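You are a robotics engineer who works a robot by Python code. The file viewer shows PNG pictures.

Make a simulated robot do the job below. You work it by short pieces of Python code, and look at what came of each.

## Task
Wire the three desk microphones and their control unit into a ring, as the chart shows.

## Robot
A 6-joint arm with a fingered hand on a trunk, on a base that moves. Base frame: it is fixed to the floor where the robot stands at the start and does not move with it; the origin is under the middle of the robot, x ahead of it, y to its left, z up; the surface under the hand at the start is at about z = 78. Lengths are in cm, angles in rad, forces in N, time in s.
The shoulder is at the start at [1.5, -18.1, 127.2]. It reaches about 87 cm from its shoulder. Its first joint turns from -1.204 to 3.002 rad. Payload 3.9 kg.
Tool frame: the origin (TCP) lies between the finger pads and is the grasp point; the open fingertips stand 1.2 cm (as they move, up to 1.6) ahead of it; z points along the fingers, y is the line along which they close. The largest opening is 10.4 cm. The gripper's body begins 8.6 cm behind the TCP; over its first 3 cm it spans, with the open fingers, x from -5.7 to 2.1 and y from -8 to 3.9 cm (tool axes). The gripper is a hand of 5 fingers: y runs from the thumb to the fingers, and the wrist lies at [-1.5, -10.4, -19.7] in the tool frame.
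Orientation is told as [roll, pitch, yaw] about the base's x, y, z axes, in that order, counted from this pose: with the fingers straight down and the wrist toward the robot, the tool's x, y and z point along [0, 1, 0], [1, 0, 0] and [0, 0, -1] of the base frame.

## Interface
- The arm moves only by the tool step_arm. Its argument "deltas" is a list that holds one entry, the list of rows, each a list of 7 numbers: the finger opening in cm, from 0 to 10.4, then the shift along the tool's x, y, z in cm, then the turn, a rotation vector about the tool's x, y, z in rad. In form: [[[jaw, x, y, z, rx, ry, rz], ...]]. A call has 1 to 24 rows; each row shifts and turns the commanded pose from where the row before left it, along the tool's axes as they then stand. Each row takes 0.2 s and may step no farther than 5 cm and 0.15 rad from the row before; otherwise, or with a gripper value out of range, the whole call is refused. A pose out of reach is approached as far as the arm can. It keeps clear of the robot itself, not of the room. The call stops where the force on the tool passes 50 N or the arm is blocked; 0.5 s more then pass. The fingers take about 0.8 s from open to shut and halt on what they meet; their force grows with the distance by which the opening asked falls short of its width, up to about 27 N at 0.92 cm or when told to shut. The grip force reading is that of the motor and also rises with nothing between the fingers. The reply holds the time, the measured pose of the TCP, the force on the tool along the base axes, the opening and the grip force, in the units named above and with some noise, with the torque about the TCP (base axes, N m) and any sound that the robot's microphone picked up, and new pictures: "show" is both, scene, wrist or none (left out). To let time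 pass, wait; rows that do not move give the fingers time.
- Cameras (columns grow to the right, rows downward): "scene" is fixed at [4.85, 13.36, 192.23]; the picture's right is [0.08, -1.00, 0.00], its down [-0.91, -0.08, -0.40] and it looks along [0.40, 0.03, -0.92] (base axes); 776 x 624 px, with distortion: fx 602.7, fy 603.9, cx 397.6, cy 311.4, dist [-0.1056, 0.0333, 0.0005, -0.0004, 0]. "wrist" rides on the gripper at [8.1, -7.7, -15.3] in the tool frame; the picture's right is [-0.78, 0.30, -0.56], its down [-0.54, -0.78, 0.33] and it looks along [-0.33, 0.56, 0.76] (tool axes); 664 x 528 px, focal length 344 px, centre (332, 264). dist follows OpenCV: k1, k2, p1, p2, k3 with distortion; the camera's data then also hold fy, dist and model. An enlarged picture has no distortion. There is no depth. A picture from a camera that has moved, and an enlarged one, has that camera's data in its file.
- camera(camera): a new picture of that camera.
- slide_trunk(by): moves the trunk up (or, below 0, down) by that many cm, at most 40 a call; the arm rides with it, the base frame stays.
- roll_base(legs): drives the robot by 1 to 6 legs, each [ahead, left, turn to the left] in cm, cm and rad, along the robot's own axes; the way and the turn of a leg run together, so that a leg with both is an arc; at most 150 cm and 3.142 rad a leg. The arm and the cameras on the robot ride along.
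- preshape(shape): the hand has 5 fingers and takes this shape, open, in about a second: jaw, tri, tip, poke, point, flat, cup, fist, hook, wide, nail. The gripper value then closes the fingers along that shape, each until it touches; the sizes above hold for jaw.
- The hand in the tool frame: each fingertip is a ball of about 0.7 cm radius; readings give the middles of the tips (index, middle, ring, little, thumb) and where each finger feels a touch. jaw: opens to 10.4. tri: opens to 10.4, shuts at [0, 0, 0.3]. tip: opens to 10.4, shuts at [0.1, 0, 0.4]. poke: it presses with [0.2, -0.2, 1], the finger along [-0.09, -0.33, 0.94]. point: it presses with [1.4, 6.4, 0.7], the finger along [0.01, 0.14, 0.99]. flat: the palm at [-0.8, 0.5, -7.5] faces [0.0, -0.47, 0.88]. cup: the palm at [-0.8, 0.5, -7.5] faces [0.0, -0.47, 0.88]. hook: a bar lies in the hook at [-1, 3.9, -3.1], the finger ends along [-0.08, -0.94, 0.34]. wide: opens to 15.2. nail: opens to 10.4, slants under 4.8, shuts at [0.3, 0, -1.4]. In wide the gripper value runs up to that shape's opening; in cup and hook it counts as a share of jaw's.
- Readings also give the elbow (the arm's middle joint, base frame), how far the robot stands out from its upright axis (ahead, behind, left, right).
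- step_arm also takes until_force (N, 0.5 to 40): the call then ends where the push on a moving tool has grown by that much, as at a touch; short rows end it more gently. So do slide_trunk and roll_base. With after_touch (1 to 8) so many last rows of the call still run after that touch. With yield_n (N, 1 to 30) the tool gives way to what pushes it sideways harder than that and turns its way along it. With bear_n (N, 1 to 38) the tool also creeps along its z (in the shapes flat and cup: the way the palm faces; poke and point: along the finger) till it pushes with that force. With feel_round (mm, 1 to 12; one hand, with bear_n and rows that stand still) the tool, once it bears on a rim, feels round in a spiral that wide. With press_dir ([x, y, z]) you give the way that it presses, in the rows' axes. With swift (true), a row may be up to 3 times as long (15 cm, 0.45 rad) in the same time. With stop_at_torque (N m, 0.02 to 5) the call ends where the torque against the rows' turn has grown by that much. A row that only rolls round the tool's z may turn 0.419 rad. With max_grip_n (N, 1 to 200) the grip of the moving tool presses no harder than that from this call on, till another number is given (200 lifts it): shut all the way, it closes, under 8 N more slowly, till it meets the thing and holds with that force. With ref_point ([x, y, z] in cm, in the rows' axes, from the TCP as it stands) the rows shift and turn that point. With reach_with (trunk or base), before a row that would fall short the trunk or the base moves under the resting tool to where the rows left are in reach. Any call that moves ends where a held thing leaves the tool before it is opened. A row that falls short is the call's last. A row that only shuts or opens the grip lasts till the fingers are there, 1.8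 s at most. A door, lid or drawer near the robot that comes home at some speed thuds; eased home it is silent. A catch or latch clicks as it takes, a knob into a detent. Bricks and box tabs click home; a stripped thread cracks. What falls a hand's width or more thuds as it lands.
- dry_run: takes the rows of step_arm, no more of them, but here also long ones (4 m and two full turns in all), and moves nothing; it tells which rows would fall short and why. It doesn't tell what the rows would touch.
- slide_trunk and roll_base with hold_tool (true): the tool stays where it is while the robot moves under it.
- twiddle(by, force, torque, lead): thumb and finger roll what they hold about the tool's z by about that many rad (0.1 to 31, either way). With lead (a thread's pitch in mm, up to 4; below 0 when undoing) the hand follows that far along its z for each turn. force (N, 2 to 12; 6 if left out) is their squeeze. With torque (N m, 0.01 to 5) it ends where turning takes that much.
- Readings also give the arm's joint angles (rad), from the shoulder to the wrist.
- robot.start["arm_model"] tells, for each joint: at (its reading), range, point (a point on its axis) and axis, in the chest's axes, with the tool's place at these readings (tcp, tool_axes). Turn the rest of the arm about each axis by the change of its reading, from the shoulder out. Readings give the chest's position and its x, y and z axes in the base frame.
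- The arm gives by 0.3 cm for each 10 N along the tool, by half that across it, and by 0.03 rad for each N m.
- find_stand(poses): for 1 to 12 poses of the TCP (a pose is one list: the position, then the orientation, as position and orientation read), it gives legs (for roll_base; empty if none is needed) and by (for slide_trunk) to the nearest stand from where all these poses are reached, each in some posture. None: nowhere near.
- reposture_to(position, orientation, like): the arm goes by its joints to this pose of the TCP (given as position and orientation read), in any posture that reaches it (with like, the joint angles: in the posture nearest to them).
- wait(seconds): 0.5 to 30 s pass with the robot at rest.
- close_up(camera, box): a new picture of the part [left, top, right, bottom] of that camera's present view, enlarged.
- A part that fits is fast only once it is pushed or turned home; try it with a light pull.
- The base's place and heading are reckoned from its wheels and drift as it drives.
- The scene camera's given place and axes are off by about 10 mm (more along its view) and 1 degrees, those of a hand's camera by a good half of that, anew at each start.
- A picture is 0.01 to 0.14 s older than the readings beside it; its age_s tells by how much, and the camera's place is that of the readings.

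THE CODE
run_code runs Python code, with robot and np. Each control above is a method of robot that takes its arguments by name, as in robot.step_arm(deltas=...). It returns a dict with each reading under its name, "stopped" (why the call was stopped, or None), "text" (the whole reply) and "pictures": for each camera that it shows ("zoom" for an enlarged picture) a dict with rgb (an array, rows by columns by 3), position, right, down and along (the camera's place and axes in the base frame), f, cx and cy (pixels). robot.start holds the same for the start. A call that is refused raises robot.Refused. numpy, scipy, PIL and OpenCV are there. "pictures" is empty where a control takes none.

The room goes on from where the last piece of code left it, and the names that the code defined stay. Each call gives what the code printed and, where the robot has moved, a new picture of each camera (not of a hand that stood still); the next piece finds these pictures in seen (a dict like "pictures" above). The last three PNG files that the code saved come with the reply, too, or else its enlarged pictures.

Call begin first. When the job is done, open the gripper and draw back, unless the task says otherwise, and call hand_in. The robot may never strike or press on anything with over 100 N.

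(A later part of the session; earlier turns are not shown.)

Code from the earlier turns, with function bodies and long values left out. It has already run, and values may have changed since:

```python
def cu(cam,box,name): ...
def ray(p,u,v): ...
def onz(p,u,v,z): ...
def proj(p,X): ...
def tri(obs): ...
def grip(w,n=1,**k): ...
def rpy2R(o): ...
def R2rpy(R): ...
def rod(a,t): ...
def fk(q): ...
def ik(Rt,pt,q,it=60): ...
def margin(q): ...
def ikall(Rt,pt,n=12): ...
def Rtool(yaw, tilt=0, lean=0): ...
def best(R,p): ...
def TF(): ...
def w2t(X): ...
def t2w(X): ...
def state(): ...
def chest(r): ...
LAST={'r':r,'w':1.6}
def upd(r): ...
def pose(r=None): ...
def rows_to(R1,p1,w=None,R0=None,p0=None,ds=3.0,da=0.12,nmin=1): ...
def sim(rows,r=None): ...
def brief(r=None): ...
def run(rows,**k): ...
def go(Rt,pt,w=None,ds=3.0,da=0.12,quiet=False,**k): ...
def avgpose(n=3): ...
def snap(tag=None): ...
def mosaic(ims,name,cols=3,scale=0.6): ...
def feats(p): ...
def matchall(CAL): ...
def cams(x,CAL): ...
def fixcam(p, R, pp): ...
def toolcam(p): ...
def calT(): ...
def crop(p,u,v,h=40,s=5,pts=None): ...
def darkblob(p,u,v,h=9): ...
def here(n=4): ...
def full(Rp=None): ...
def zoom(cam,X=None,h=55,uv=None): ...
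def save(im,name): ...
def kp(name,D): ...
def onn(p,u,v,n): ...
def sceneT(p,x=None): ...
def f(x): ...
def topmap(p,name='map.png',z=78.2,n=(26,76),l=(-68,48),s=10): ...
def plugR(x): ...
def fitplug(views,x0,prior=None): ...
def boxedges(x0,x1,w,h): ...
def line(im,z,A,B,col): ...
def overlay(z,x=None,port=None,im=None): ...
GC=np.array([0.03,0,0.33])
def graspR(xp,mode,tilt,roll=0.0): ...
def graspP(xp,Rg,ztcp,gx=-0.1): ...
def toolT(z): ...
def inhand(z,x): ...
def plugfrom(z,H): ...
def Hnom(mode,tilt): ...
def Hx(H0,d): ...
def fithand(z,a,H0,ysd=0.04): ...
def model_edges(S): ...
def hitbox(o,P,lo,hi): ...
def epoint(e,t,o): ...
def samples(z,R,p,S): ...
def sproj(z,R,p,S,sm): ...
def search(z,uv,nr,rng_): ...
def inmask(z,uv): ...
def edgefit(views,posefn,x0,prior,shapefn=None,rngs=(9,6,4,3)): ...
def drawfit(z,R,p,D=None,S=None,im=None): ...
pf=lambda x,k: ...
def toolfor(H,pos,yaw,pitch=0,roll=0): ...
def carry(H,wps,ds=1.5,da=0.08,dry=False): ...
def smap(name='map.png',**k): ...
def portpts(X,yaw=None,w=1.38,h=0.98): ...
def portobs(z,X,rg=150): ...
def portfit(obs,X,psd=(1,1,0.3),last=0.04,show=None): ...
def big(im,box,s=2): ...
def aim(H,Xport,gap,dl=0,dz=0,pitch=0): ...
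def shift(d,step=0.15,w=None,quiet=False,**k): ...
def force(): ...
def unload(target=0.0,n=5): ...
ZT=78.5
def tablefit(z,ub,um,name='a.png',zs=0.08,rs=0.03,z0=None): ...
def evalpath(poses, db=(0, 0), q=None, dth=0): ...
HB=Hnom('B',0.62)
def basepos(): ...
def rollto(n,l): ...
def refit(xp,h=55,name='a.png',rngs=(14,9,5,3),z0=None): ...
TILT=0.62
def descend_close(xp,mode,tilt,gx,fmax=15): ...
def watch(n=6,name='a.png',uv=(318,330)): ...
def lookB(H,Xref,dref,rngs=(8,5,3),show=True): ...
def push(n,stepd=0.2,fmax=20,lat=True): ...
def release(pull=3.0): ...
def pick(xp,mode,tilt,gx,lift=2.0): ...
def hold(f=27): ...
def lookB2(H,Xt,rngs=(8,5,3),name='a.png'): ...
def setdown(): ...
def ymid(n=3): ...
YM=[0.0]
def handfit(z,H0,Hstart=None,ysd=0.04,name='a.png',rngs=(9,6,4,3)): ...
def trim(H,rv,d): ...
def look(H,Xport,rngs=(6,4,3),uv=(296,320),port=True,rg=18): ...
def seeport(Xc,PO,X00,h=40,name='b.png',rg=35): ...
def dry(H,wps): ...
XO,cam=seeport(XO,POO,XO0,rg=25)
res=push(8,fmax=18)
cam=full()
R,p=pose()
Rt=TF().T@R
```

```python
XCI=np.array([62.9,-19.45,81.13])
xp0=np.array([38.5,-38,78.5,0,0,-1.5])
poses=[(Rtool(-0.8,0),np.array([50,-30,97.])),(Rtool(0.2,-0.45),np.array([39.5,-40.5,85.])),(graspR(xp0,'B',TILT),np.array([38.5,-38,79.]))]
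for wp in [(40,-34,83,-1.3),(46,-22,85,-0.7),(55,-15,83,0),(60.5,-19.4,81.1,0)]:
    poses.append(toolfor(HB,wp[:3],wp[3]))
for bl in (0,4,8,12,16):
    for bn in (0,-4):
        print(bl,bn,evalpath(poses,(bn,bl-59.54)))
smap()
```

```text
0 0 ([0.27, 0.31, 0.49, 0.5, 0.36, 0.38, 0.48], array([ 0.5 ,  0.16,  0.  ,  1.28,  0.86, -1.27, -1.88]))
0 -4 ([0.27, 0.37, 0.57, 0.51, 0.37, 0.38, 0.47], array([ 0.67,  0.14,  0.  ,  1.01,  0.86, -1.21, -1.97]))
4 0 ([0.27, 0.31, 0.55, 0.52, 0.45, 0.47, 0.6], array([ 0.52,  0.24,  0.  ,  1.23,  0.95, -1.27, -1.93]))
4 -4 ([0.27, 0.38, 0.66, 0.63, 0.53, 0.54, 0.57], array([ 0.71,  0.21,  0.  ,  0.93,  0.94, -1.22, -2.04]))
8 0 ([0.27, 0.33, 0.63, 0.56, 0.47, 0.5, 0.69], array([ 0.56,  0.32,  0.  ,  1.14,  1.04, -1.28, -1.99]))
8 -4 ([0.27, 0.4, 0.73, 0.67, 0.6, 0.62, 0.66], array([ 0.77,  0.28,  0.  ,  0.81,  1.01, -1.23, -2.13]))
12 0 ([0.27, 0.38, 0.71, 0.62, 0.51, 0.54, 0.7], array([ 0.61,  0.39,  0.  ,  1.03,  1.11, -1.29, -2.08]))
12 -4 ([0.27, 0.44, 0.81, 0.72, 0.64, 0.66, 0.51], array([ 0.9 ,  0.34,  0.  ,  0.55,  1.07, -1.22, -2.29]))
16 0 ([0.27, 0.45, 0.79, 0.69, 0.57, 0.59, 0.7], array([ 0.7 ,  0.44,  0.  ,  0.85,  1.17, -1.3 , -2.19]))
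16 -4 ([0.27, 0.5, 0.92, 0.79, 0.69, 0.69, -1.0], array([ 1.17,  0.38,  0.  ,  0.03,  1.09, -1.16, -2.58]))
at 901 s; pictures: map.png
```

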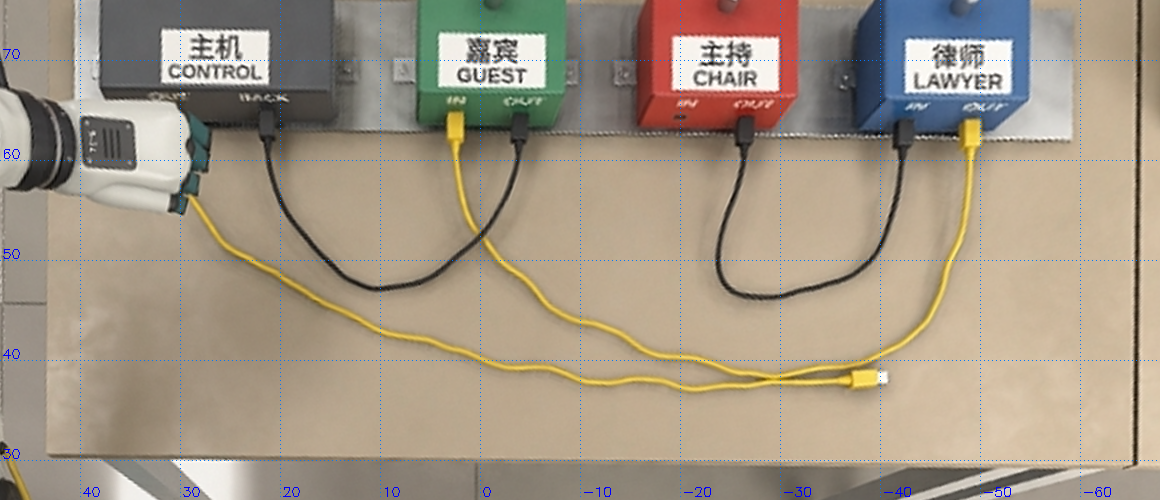

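```python
go(Rtool(-0.8,0),(50,22,98))
rollto(0,8)
go(Rtool(-0.2,-0.3),(44,-40,94))
go(Rtool(0.2,-0.45),(39.5,-40.5,85.5))
cam=full();z=zoom(cam,np.array([38.3,-38.3,78.6]),70);save(z['rgb'],'a.png')
```

```text
t 903.1 pT [50.025 21.999 98.03 ] rpyT [ 0.001  0.009 -0.801] F [ 0.288 -0.572  1.2  ] w 2.74 gf 0.1 stop None
t 906.7 pT [ 49.493 -28.936  98.   ] rpyT [ 0.004  0.007 -0.806] F [-0.254  0.886 -0.7  ] w 2.74 gf 0.0 stop None
base (array([-0.435,  9.056]), -0.01200000000000001)
t 908.5 pT [ 43.855 -40.102  94.01 ] rpyT [-0.302  0.002 -0.194] F [ 0.447  0.015 -0.3  ] w 2.74 gf 0.1 stop None
t 910.4 pT [ 39.562 -40.323  85.4  ] rpyT [-0.452  0.     0.196] F [-0.167 -0.364 -0.6  ] w 2.74 gf 0.1 stop None
at 912 s; pictures: scene, wrist, a.png
```

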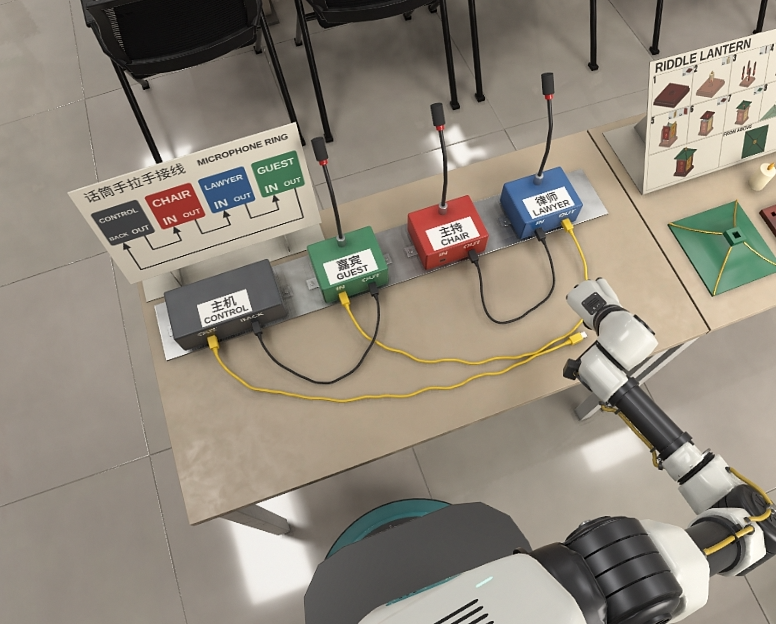

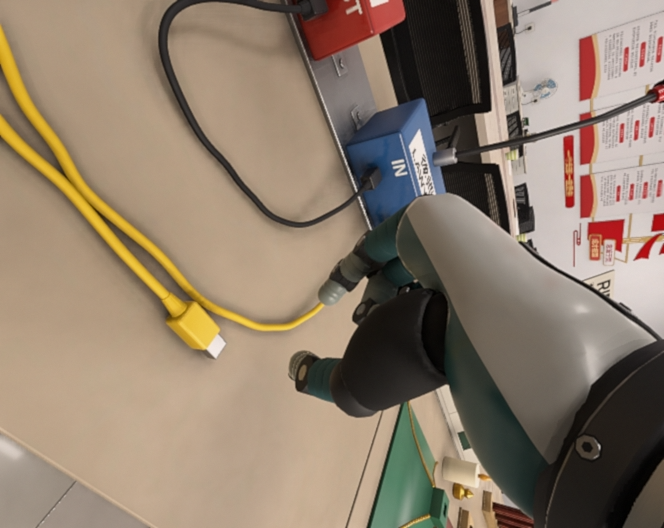

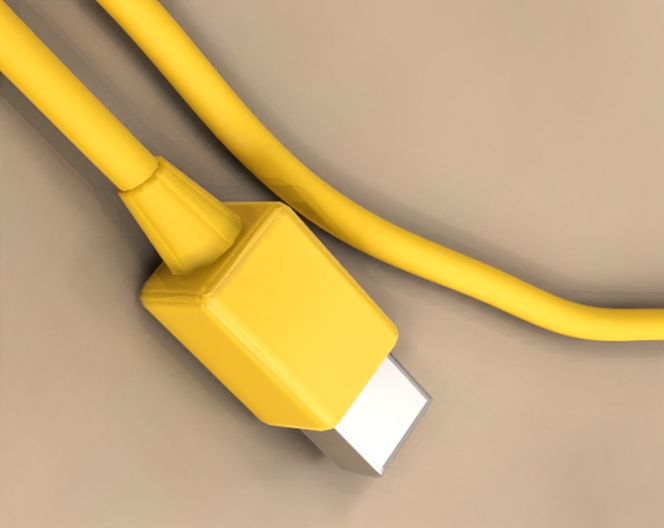

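```python
xp=tablefit(z,(302,312),(385,412))
for uv in [(130,10),(200,100),(270,172),(340,220),(430,258),(520,300),(600,323),(660,324)]:
    print(onz(z,*uv,78.15).round(2))
for uv in [(0,130),(8,60),(50,140),(100,205),(150,248),(260,328),(300,320)]:
    print('full',uv,onz(cam,*uv,78.15).round(2))
print(ZT,GC)
```

```text
plug [ 37.359 -38.262  78.488  -0.004   0.079  -1.494] sd [0.023 0.034 0.05  0.011 0.008 0.005]
[ 38.56 -34.37  78.15]
[ 38.54 -35.75  78.15]
[ 38.66 -37.06  78.15]
[ 39.   -38.25  78.15]
[ 39.7  -39.69  78.15]
[ 40.44 -41.34  78.15]
[ 41.32 -42.83  78.15]
[ 42.24 -43.87  78.15]
full (0, 130) [ 36.7  -26.24  78.15]
full (8, 60) [ 38.78 -24.14  78.15]
full (50, 140) [ 38.   -27.18  78.15]
full (100, 205) [ 37.84 -30.35  78.15]
full (150, 248) [ 38.43 -33.38  78.15]
full (260, 328) [ 41.1  -42.69  78.15]
full (300, 320) [ 44.73 -45.77  78.15]
78.5 [0.03 0.   0.33]
at 912 s; pictures: a.png
```

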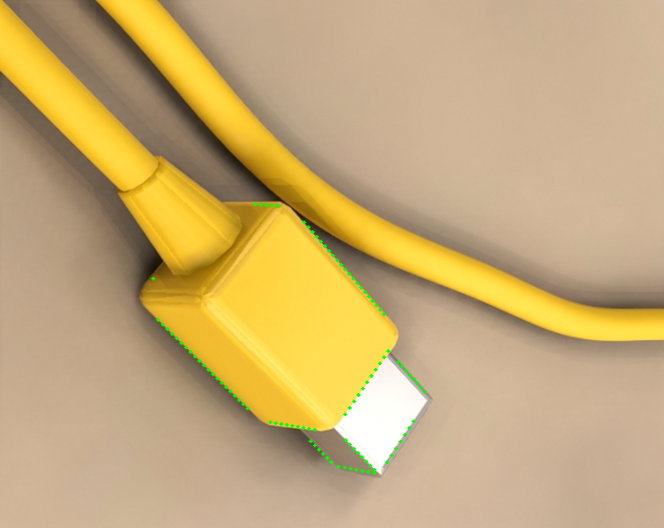

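```python
Rs=Rtool(0.1,-0.4)
go(Rs,(38.6,-43.6,82.5),w=0.0)
run([[0,0,0,0,0,0,0]]*2,max_grip_n=6);brief();print(LAST['r']['fingertips'])
r=go(Rs,(38.6,-43.6,78.7),ds=0.2,until_force=2.5)
cam=full();save(big(zoom(cam,uv=(296,310),h=90)['rgb'],(0,0,664,528),1.2),'a.png');print(force())
```

```text
t 913.3 pT [ 38.691 -43.686  82.49 ] rpyT [-0.394 -0.002  0.101] F [ 0.118  0.496 -0.2  ] w 0.0 gf 0.0 stop None
t 914.3 pT [ 38.885 -43.742  82.51 ] rpyT [-0.396 -0.002  0.101] F [ 0.187  0.288 -0.15 ] w 0.0 gf 6.0 stop None
[[0.24, 0.29, 0.33], [-0.93, -0.4, -5.32], [-2.5, -0.65, -6.08], [-3.66, -0.77, -6.66], [0.04, -0.72, 0.36]]
t 918.8 pT [ 38.518 -43.607  79.17 ] rpyT [-0.401  0.001  0.1  ] F [-0.349 -0.28   0.7  ] w 0.0 gf 6.9 stop stopped in row 20: the force on the tool changed by as much as was asked; the commanded pose now lies on the row's line, as far along as the tool got
    stopped in row 20 : the force on the tool changed by as much as was asked; the commanded pose now lies on the row's line, as far along as the tool got
[ 0.418 -0.192  0.51 ]
at 922 s; pictures: scene, wrist, a.png
```

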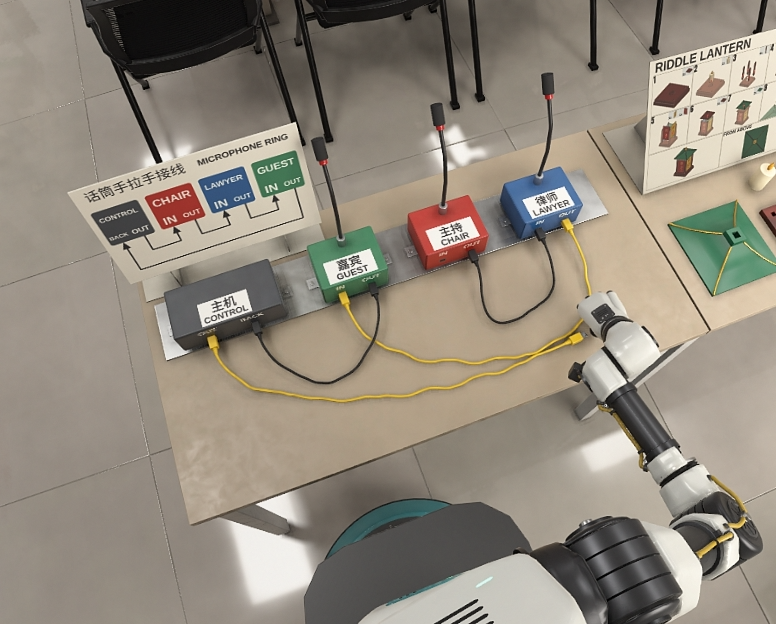

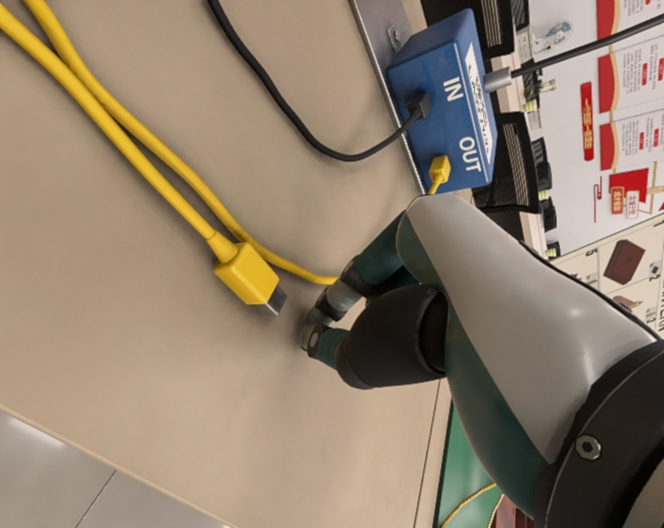

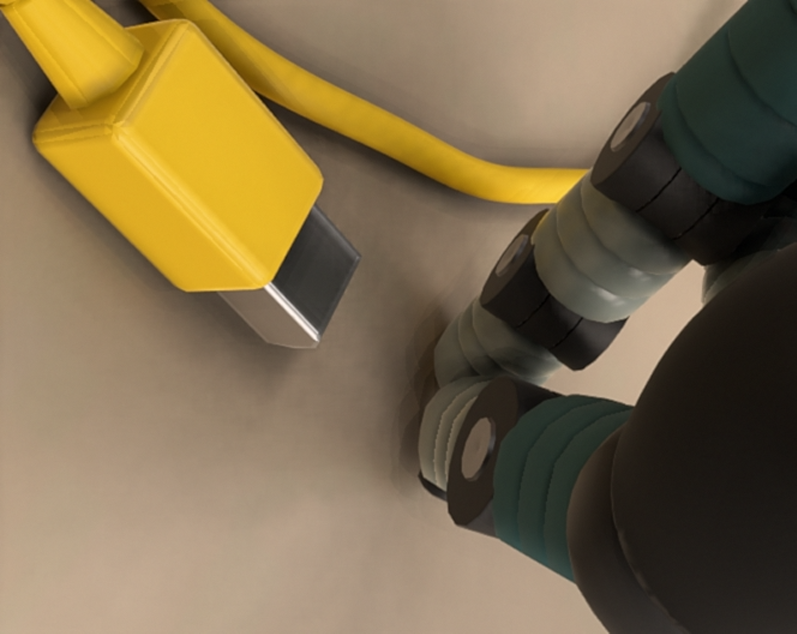

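```python
shift((0,0,0.08),quiet=True)
r=shift((2.4,1.6,0),step=0.3,until_force=4)
if not r['stopped']: r=shift((0.9,2.6,0),step=0.3,until_force=4)
cam=full();save(big(zoom(cam,uv=(296,310),h=110)['rgb'],(0,0,664,528),1.2),'a.png');print(force())
```

```text
t 924.2 pT [ 41.032 -42.131  79.33 ] rpyT [-0.403  0.001  0.102] F [-1.409 -0.674  1.4  ] w 0.0 gf 5.6 stop None
t 926.6 pT [ 41.916 -39.411  79.26 ] rpyT [-0.403  0.001  0.102] F [-0.243 -0.769  2.1  ] w 0.0 gf 6.1 stop None
[-0.303 -0.972  1.9  ]
at 929 s; pictures: scene, wrist, a.png
```

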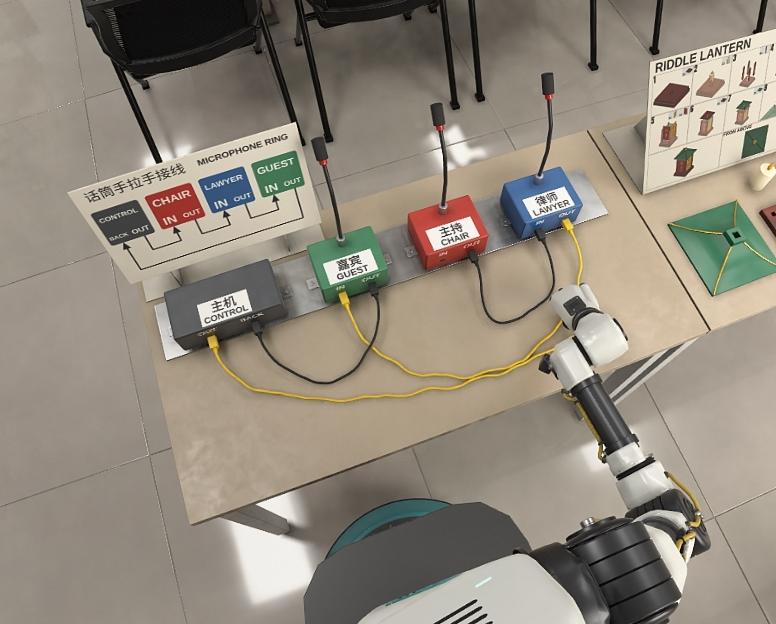

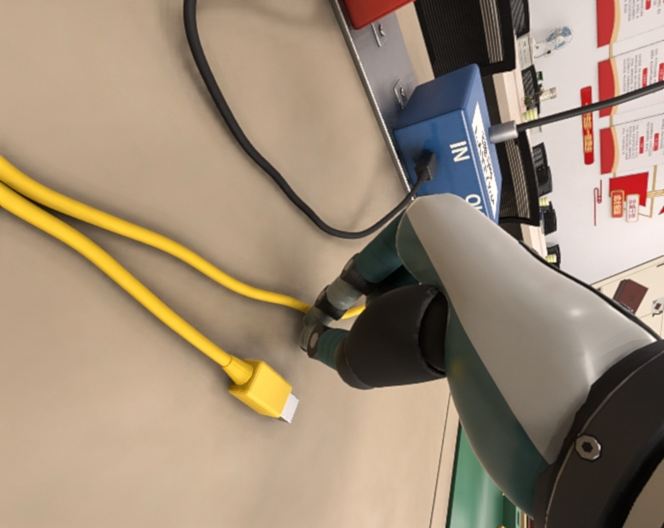

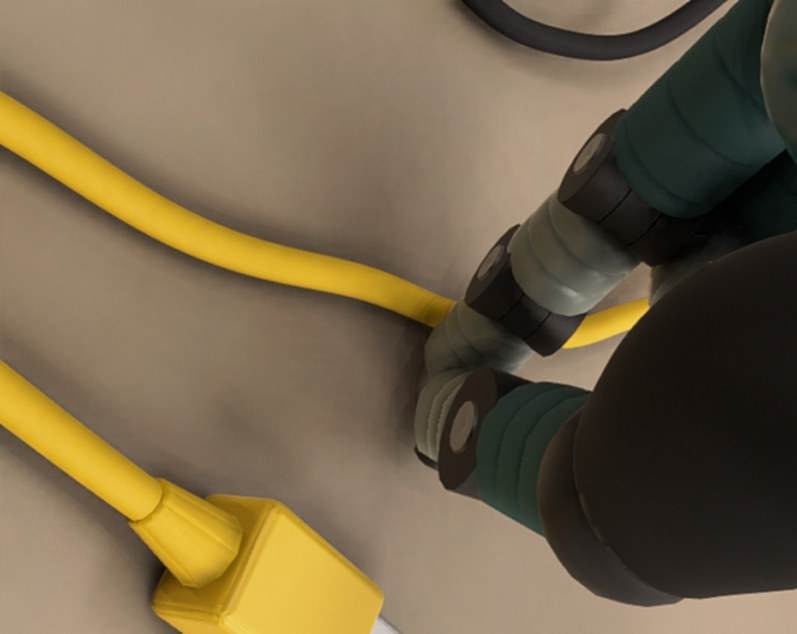

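```python
shift((-0.3,0,1.0),step=0.4,quiet=True);shift((0,0,5),step=1.5)
print(LAST['r'].get('touch'))
R,p=toolfor(HB,(48,-24,88),-0.8);go(R,p,w=2.7)
R,p=toolfor(HB,(56,-14,86),-0.1);go(R,p)
cam=full();z=zoom(cam,XCI,40);save(overlay(z,port=XCI),'a.png');smap()
```

```text
t 931.8 pT [ 41.617 -39.296  85.17 ] rpyT [-0.403  0.001  0.102] F [0.564 0.511 0.4  ] w 0.0 gf 6.1 stop None
None
t 934.2 pT [ 47.817 -23.954  88.8  ] rpyT [-0.621  0.002  0.763] F [ 0.034  0.314 -0.6  ] w 2.61 gf 0.1 stop None
t 936.0 pT [ 55.74  -13.924  86.61 ] rpyT [-0.62  -0.006  1.476] F [-0.027 -0.538  0.   ] w 2.61 gf 0.1 stop None
at 938 s; pictures: scene, wrist, a.png, map.png
```

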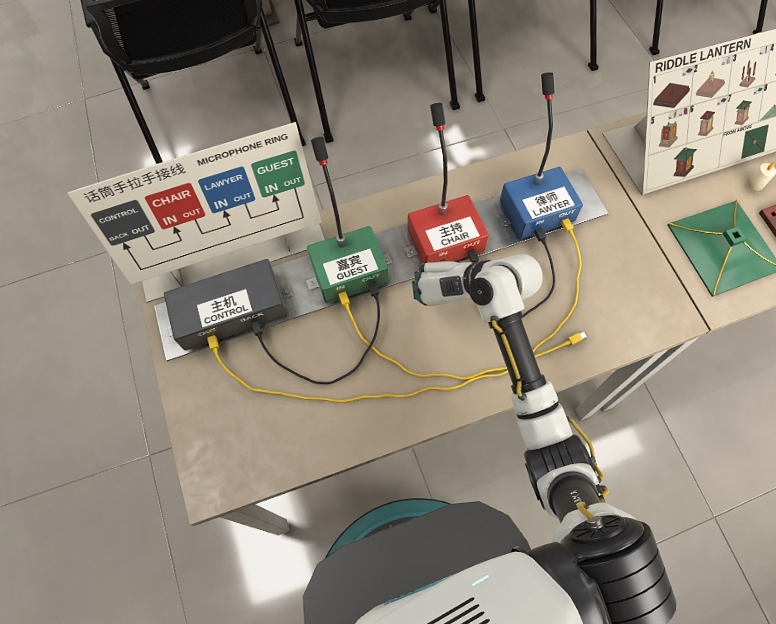

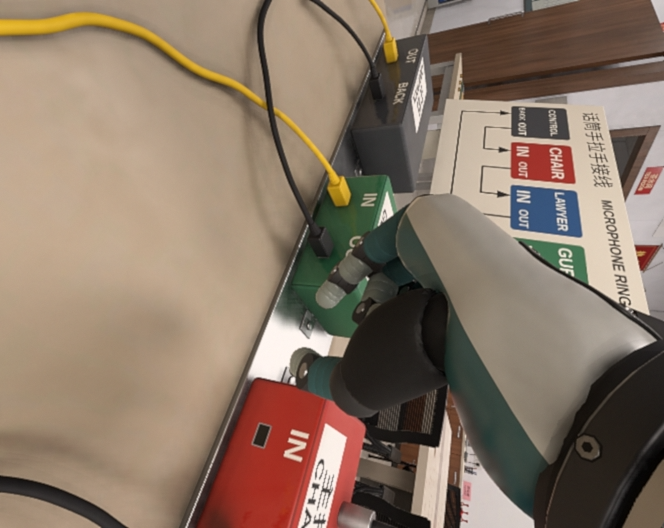

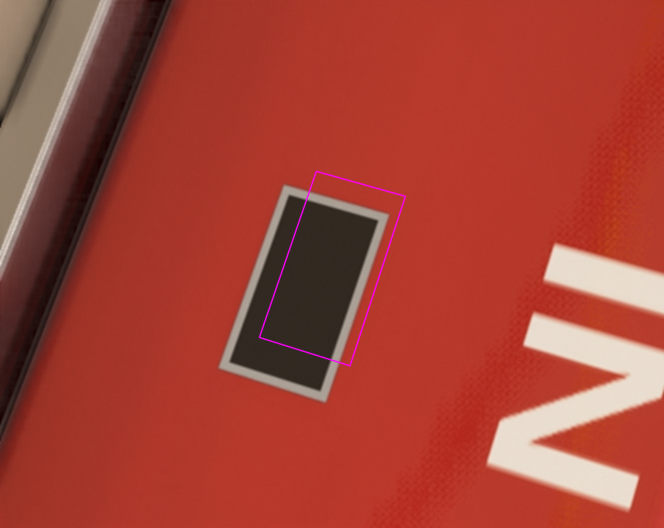

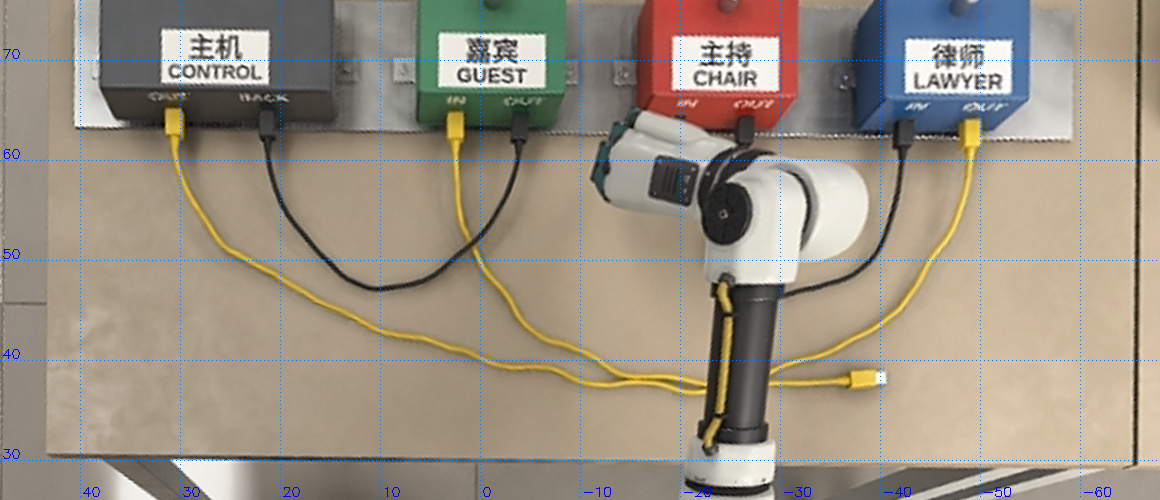

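```python
PO=[];X00=np.array([62.6,-19.7,81.13]);Xc=X00.copy()
Xc,cam=seeport(Xc,PO,X00,name=None);print(Xc)
for wp in [((57.5,-15,82.5),0.0),((53,-17,82.5),0.0),((55,-19.5,83),-0.013),((53,-17,85),-0.5)]:
    R,p=toolfor(HB,wp[0],wp[1]);go(R,p,quiet=True)
    try:
        Xc,cam=seeport(Xc,PO,X00,name='b%d.png'%len(PO));print(Xc)
    except Exception as ex: print('fail',ex)
```

```text
port [ 62.59  -19.69   81.129] sd [0.081 0.04  0.049] view offs [-0.  0. -0.] res 0.27
[ 62.59  -19.69   81.129]
port [ 62.62  -19.633  81.101] sd [0.057 0.064 0.038] view offs [-0.   -0.06  0.01  0.    0.06 -0.02] res 0.31
[ 62.62  -19.633  81.101]
port [ 62.64  -19.615  81.105] sd [0.05  0.035 0.033] view offs [-0.01 -0.07 -0.   -0.01  0.04 -0.03  0.02  0.01  0.02] res 0.3
[ 62.64  -19.615  81.105]
port [ 62.602 -19.596  81.109] sd [0.05  0.032 0.031] view offs [ 0.   -0.09  0.01  0.01  0.02 -0.02  0.03 -0.02  0.03 -0.07  0.07 -0.02] res 0.69
[ 62.602 -19.596  81.109]
port [ 62.598 -19.591  81.095] sd [0.049 0.025 0.031] view offs [ 0.01 -0.1   0.02  0.01  0.01 -0.01  0.04 -0.02  0.04 -0.05  0.07 -0.01 -0.02  0.01 -0.09] res 0.59
[ 62.598 -19.591  81.095]
at 953 s; pictures: scene, wrist, b2.png, b3.png, b4.png
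```

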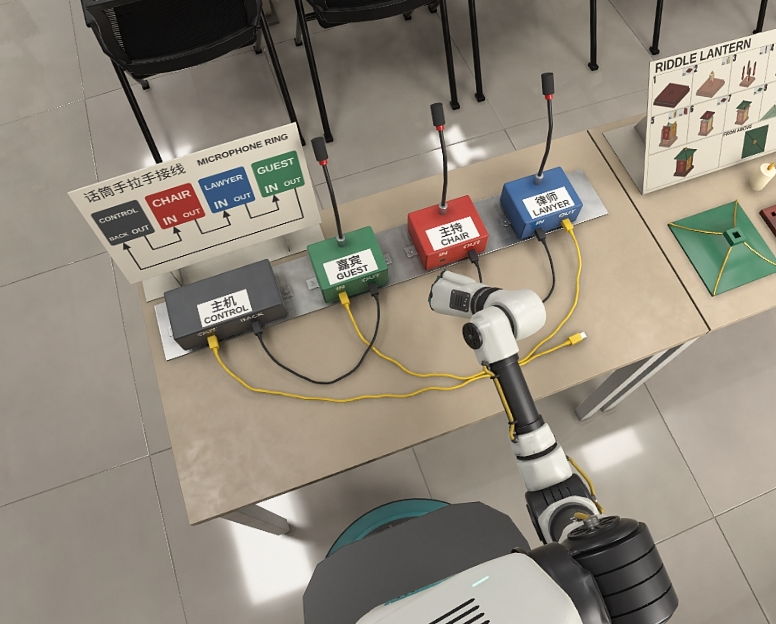

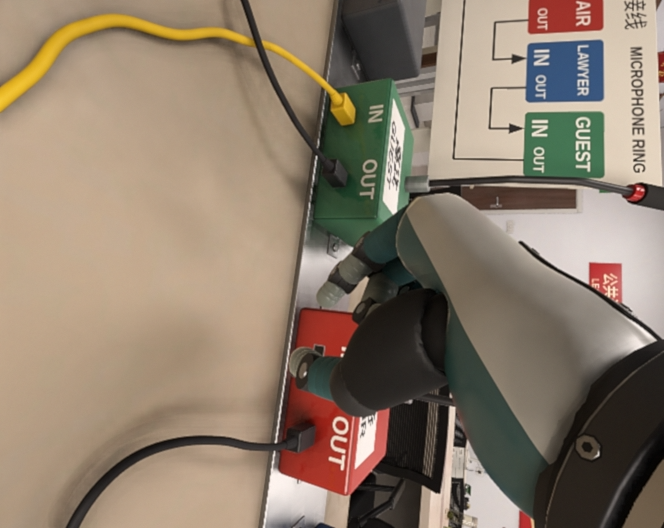

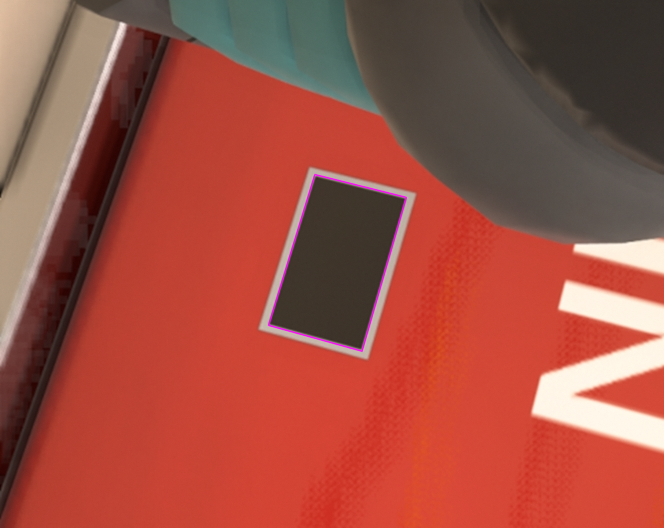

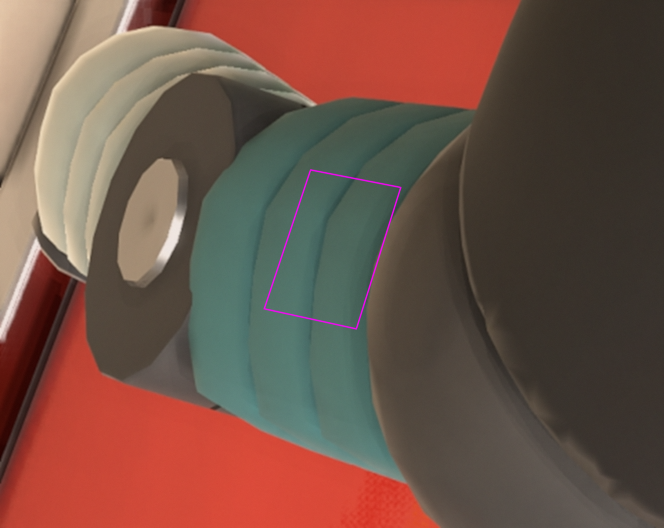

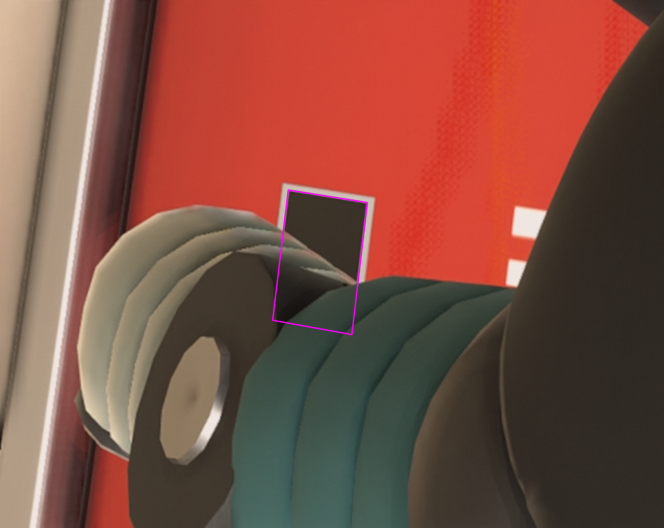

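```python
PO=PO[:3];Xc=portfit(PO,X00,psd=(1,1,0.08))[0];XCI=Xc.copy()
R,p=toolfor(HB,(46,-28,88),-1.0);go(R,p,quiet=True)
Rg=graspR(xp,'B',TILT);pg=graspP(xp,Rg,79.0,-0.4)
go(Rg,pg+[0,0,4.5],w=2.7)
xp,z=refit(xp)
Rg=graspR(xp,'B',TILT);pg=graspP(xp,Rg,79.0,-0.4)
go(Rg,pg+[0,0,2.2])
xp,z=refit(xp,name='b.png')
```

```text
port [ 62.64  -19.615  81.105] sd [0.05  0.035 0.033] view offs [-0.01 -0.07 -0.   -0.01  0.04 -0.03  0.02  0.01  0.02] res 0.3
t 957.1 pT [ 37.211 -37.749  83.48 ] rpyT [-0.62  -0.003  0.075] F [-0.273  0.125  1.   ] w 2.61 gf 0.0 stop None
plug [ 37.424 -38.268  78.501  -0.014   0.033  -1.509] sd [0.02  0.036 0.028 0.008 0.005 0.004]
t 959.8 pT [ 37.459 -37.664  81.14 ] rpyT [-0.62  -0.001  0.062] F [ 0.106 -0.489  0.   ] w 2.61 gf 0.0 stop None
plug [ 37.468 -38.186  78.501  -0.007   0.005  -1.516] sd [0.019 0.036 0.023 0.011 0.006 0.005]
at 962 s; pictures: scene, wrist, a.png, b.png
```

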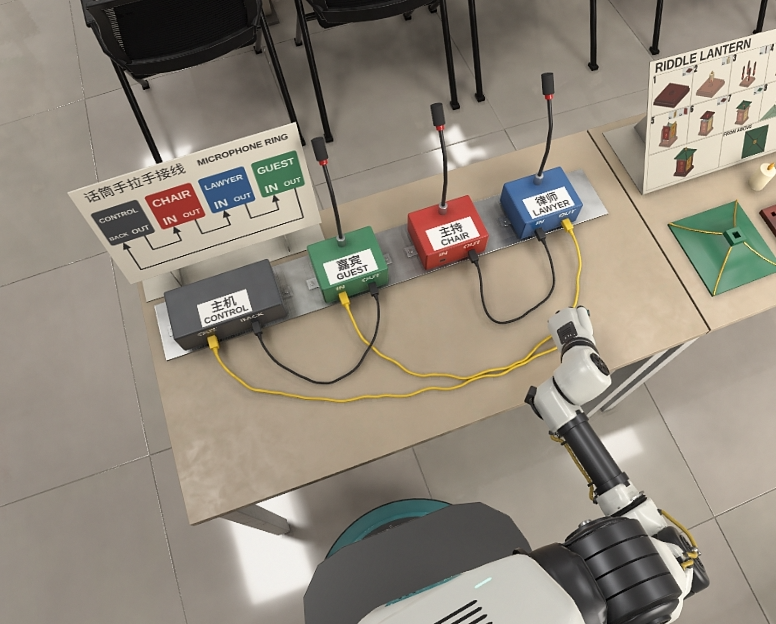

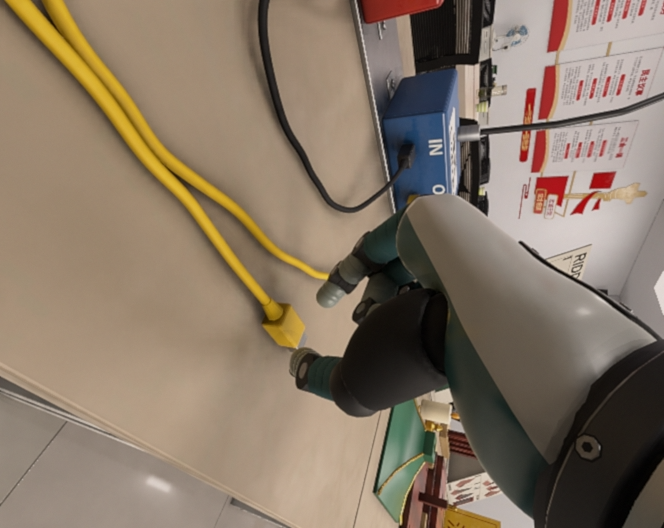

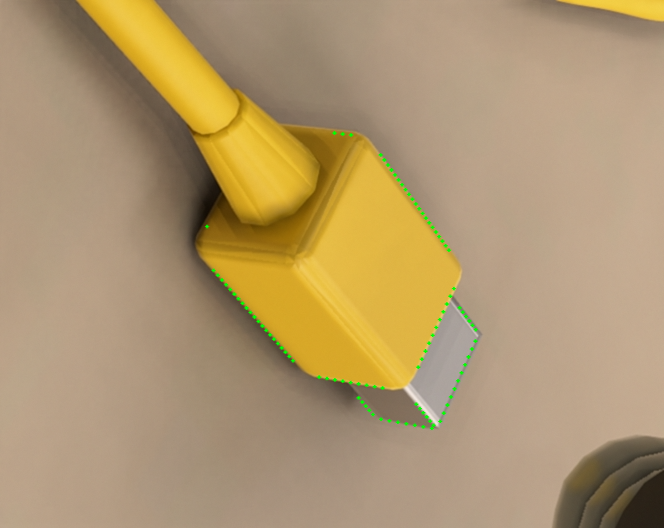

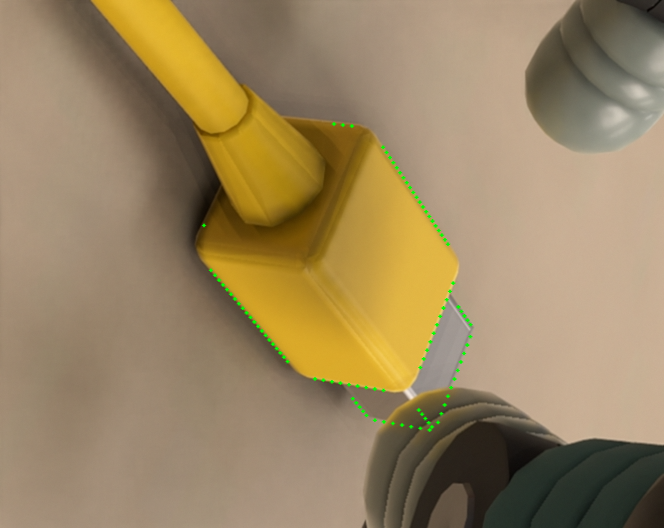

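```python
pick(xp,'B',TILT,-0.4,lift=2.5)
hold(17)
H0=HB; YM[0]=ymid(3)
cam=full();z=zoom(cam,uv=(314,328),h=45)
H=handfit(z,H0,(H0[0],np.array([0,YM[0],0.74])),rngs=(14,9,5,3),ysd=0.05)
print(plugfrom(z,H))
```

```text
t 965.4 pT [ 37.566 -37.526  79.26 ] rpyT [-0.62  -0.002  0.051] F [-0.258 -0.322  1.4  ] w 2.61 gf 0.1 stop stopped in row 12: the force on the tool changed by as much as was asked; the commanded pose now lies on the row's line, as far along as the tool got
    touch : [[0.39, 2.23, 1.35], None, None, None, [0.3, -2.5, 1.21]]
    stopped in row 12 : the force on the tool changed by as much as was asked; the commanded pose now lies on the row's line, as far along as the tool got
t 966.9 pT [ 37.542 -37.482  79.37 ] rpyT [-0.623 -0.004  0.052] F [-0.012  0.237  2.03 ] w 0.56 gf 5.5 stop None
    touch : [[0.1, 1.19, 0.92], None, None, None, [0.0, -0.79, 0.36]]
t 968.4 pT [ 37.578 -37.62   81.63 ] rpyT [-0.622 -0.002  0.052] F [ 0.454 -0.208 -0.7  ] w 1.12 gf 3.2 stop None
    touch : [[0.05, 0.8, 0.33], None, None, None, [0.0, -0.83, 0.35]]
t 969.0 pT [ 37.605 -37.61   81.64 ] rpyT [-0.622 -0.002  0.052] F [0.36  0.209 0.14 ] w 0.99 gf 7.8 stop None
    touch : [[0.11, 0.85, 0.42], None, None, None, [0.01, -0.8, 0.26]]
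[0.11, 1.22, 0.44] [0.04, -1.42, 0.26]
inhand d [ 0.363  0.01  -0.056 -0.043 -0.014  0.004] sd [0.041 0.022 0.023 0.015 0.007 0.007] tip [-2.318  0.022  2.398]
[ 37.649 -38.241  80.989  -0.041  -0.016  -1.514]
at 973 s; pictures: scene, wrist, a.png
```

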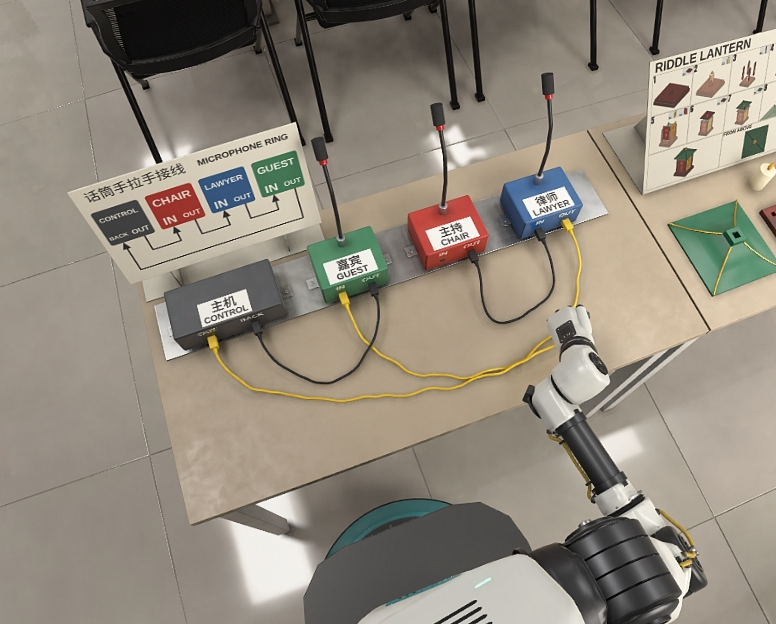

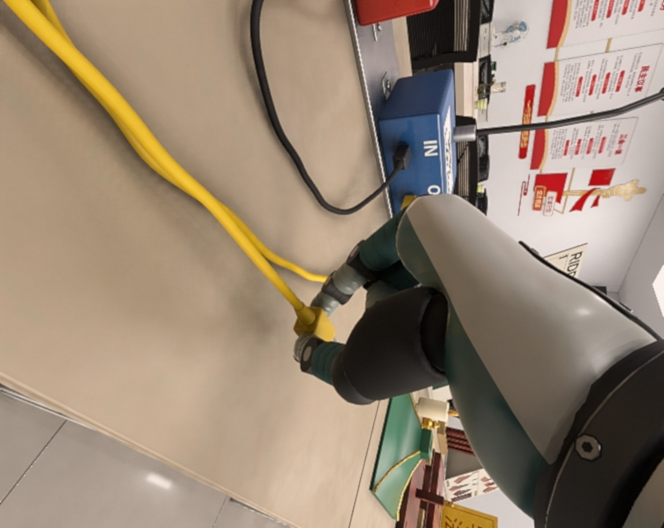

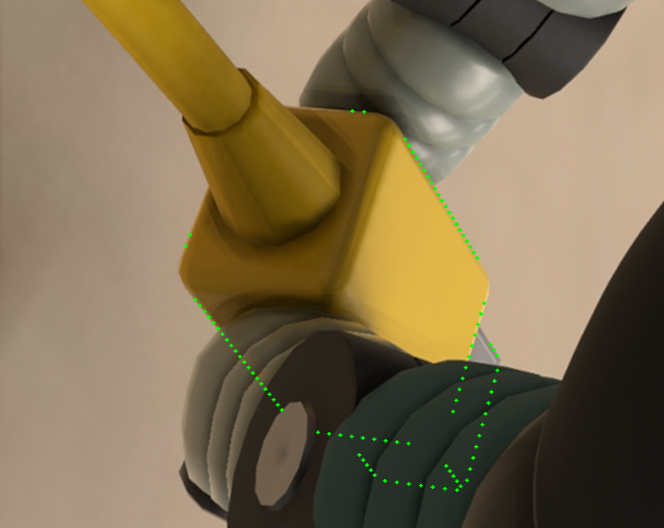

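```python
carry(H,[(40,-36,82.5,-1.3),(45,-29.5,83,-0.85),(50,-22,83,-0.35),(54,-16,82.3,0.0)],ds=1,da=0.06)
H,zz,e=lookB2(H,XCI)
Xc,cam=seeport(XCI,PO,X00,name='b.png');print(Xc)
```

```text
sim (True, 0.57, 0.08, array([ 0.3 ,  0.35,  0.  ,  1.57,  1.07, -1.31, -1.77])) 29
t 979.9 pT [ 53.306 -15.943  82.97 ] rpyT [-0.603 -0.042  1.571] F [-0.167 -0.364 -0.4  ] w 1.06 gf 8.0 stop None
    touch : [[0.12, 0.75, 0.45], None, None, None, [0.15, -0.75, 0.34]]
inhand d [ 0.375  0.002 -0.056 -0.032 -0.03   0.   ] sd [0.041 0.022 0.023 0.016 0.007 0.007] tip [-2.352  0.002  2.369]
plug [ 53.927 -15.912  82.308   0.01   -0.013  -0.   ] tip-port [-6.063  3.702  1.238]
port [ 62.646 -19.633  81.099] sd [0.045 0.033 0.028] view offs [-0.01 -0.06  0.   -0.01  0.06 -0.03  0.02  0.03  0.03  0.   -0.03 -0.01] res 0.3
[ 62.646 -19.633  81.099]
at 984 s; pictures: scene, wrist, a.png, b.png
```

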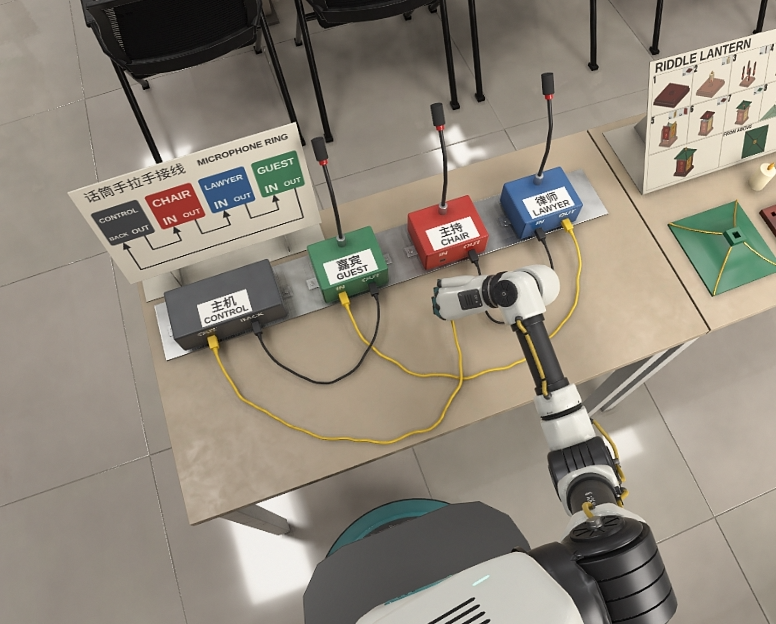

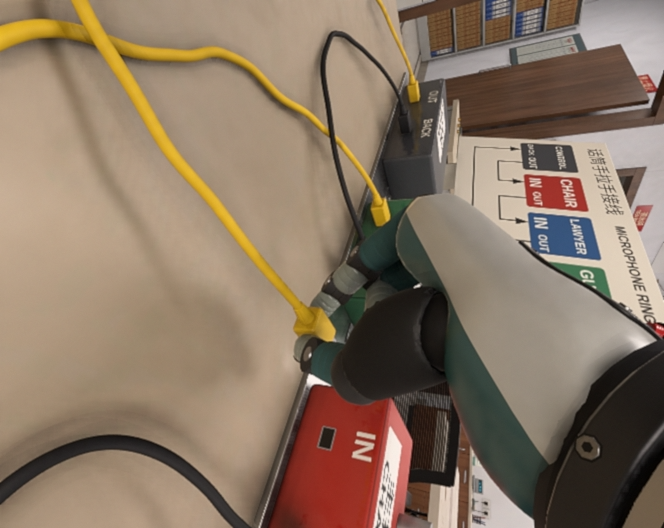

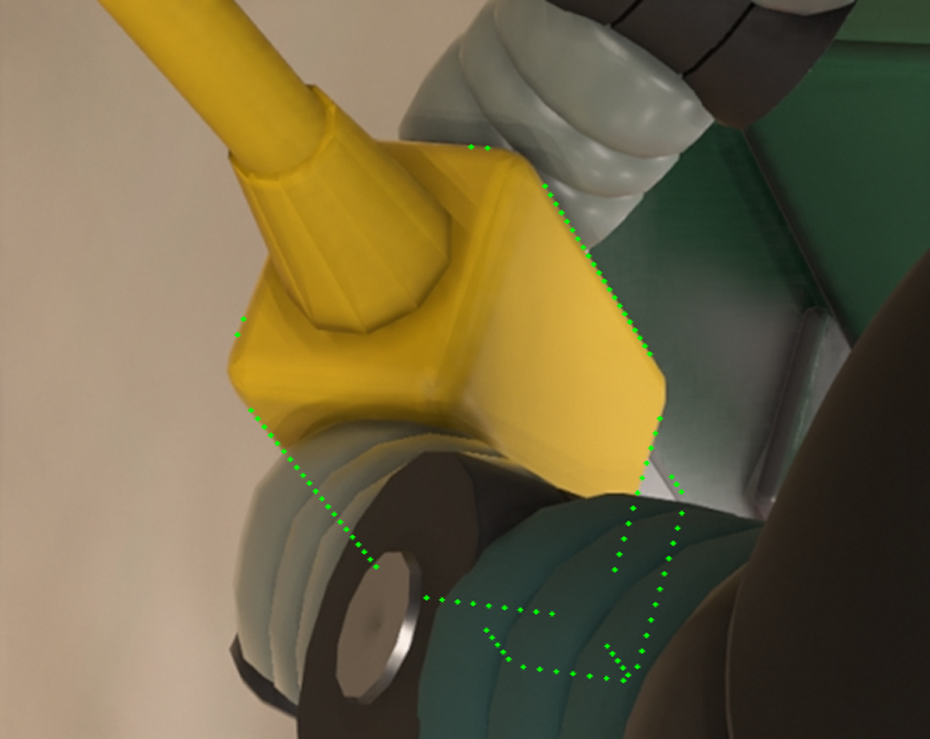

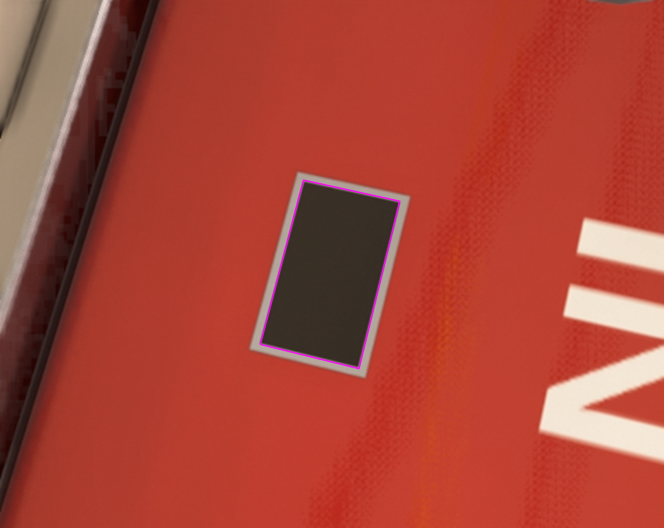

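```python
XCI=Xc.copy()
carry(H,[aim(H,XCI,2.0)],ds=0.7,da=0.05)
H,zz,e=lookB2(H,XCI)
shift((-e[0]-1.0,-e[1],-e[2]),step=0.25)
H,zz,e1=lookB2(H,XCI)
shift((-e1[0]-0.45,-e1[1]*0.6,-e1[2]*0.6),step=0.15)
H,zz,e2=lookB2(H,XCI)
```

```text
sim (True, 0.69, 0.04, array([ 0.48,  0.36,  0.  ,  1.27,  1.09, -1.31, -1.91])) 9
t 986.1 pT [ 57.409 -19.64   81.73 ] rpyT [-0.584 -0.035  1.555] F [-0.042 -0.091  0.   ] w 1.06 gf 7.7 stop None
    touch : [[0.07, 0.83, 0.42], None, None, None, [0.11, -0.82, 0.39]]
inhand d [ 0.39   0.01  -0.068 -0.036 -0.028 -0.012] sd [0.043 0.024 0.024 0.015 0.007 0.007] tip [-2.354 -0.022  2.392]
plug [ 58.024 -19.579  81.064  -0.003   0.008  -0.029] tip-port [-1.973 -0.024 -0.055]
t 989.3 pT [ 58.306 -19.578  81.8  ] rpyT [-0.584 -0.031  1.556] F [0.208 0.454 0.   ] w 1.06 gf 7.1 stop None
    touch : [[0.14, 0.73, 0.39], None, None, None, [0.04, -0.77, 0.27]]
inhand d [ 0.317 -0.025 -0.038 -0.021 -0.028 -0.011] sd [0.041 0.022 0.022 0.015 0.007 0.006] tip [-2.311 -0.055  2.327]
plug [ 58.86  -19.609  81.157   0.01    0.009  -0.028] tip-port [-1.137 -0.05   0.036]
t 992.8 pT [ 58.937 -19.45   81.77 ] rpyT [-0.582 -0.035  1.555] F [-0.106  0.489  0.2  ] w 1.06 gf 7.8 stop None
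    touch : [[0.03, 0.79, 0.46], None, None, None, [0.14, -0.83, 0.3]]
inhand d [ 0.326 -0.021 -0.043 -0.02  -0.027 -0.014] sd [0.044 0.024 0.024 0.015 0.007 0.006] tip [-2.315 -0.058  2.337]
plug [ 59.52  -19.458  81.133   0.014   0.008  -0.03 ] tip-port [-0.478  0.096  0.013]
at 995 s; pictures: scene, wrist, a.png
```

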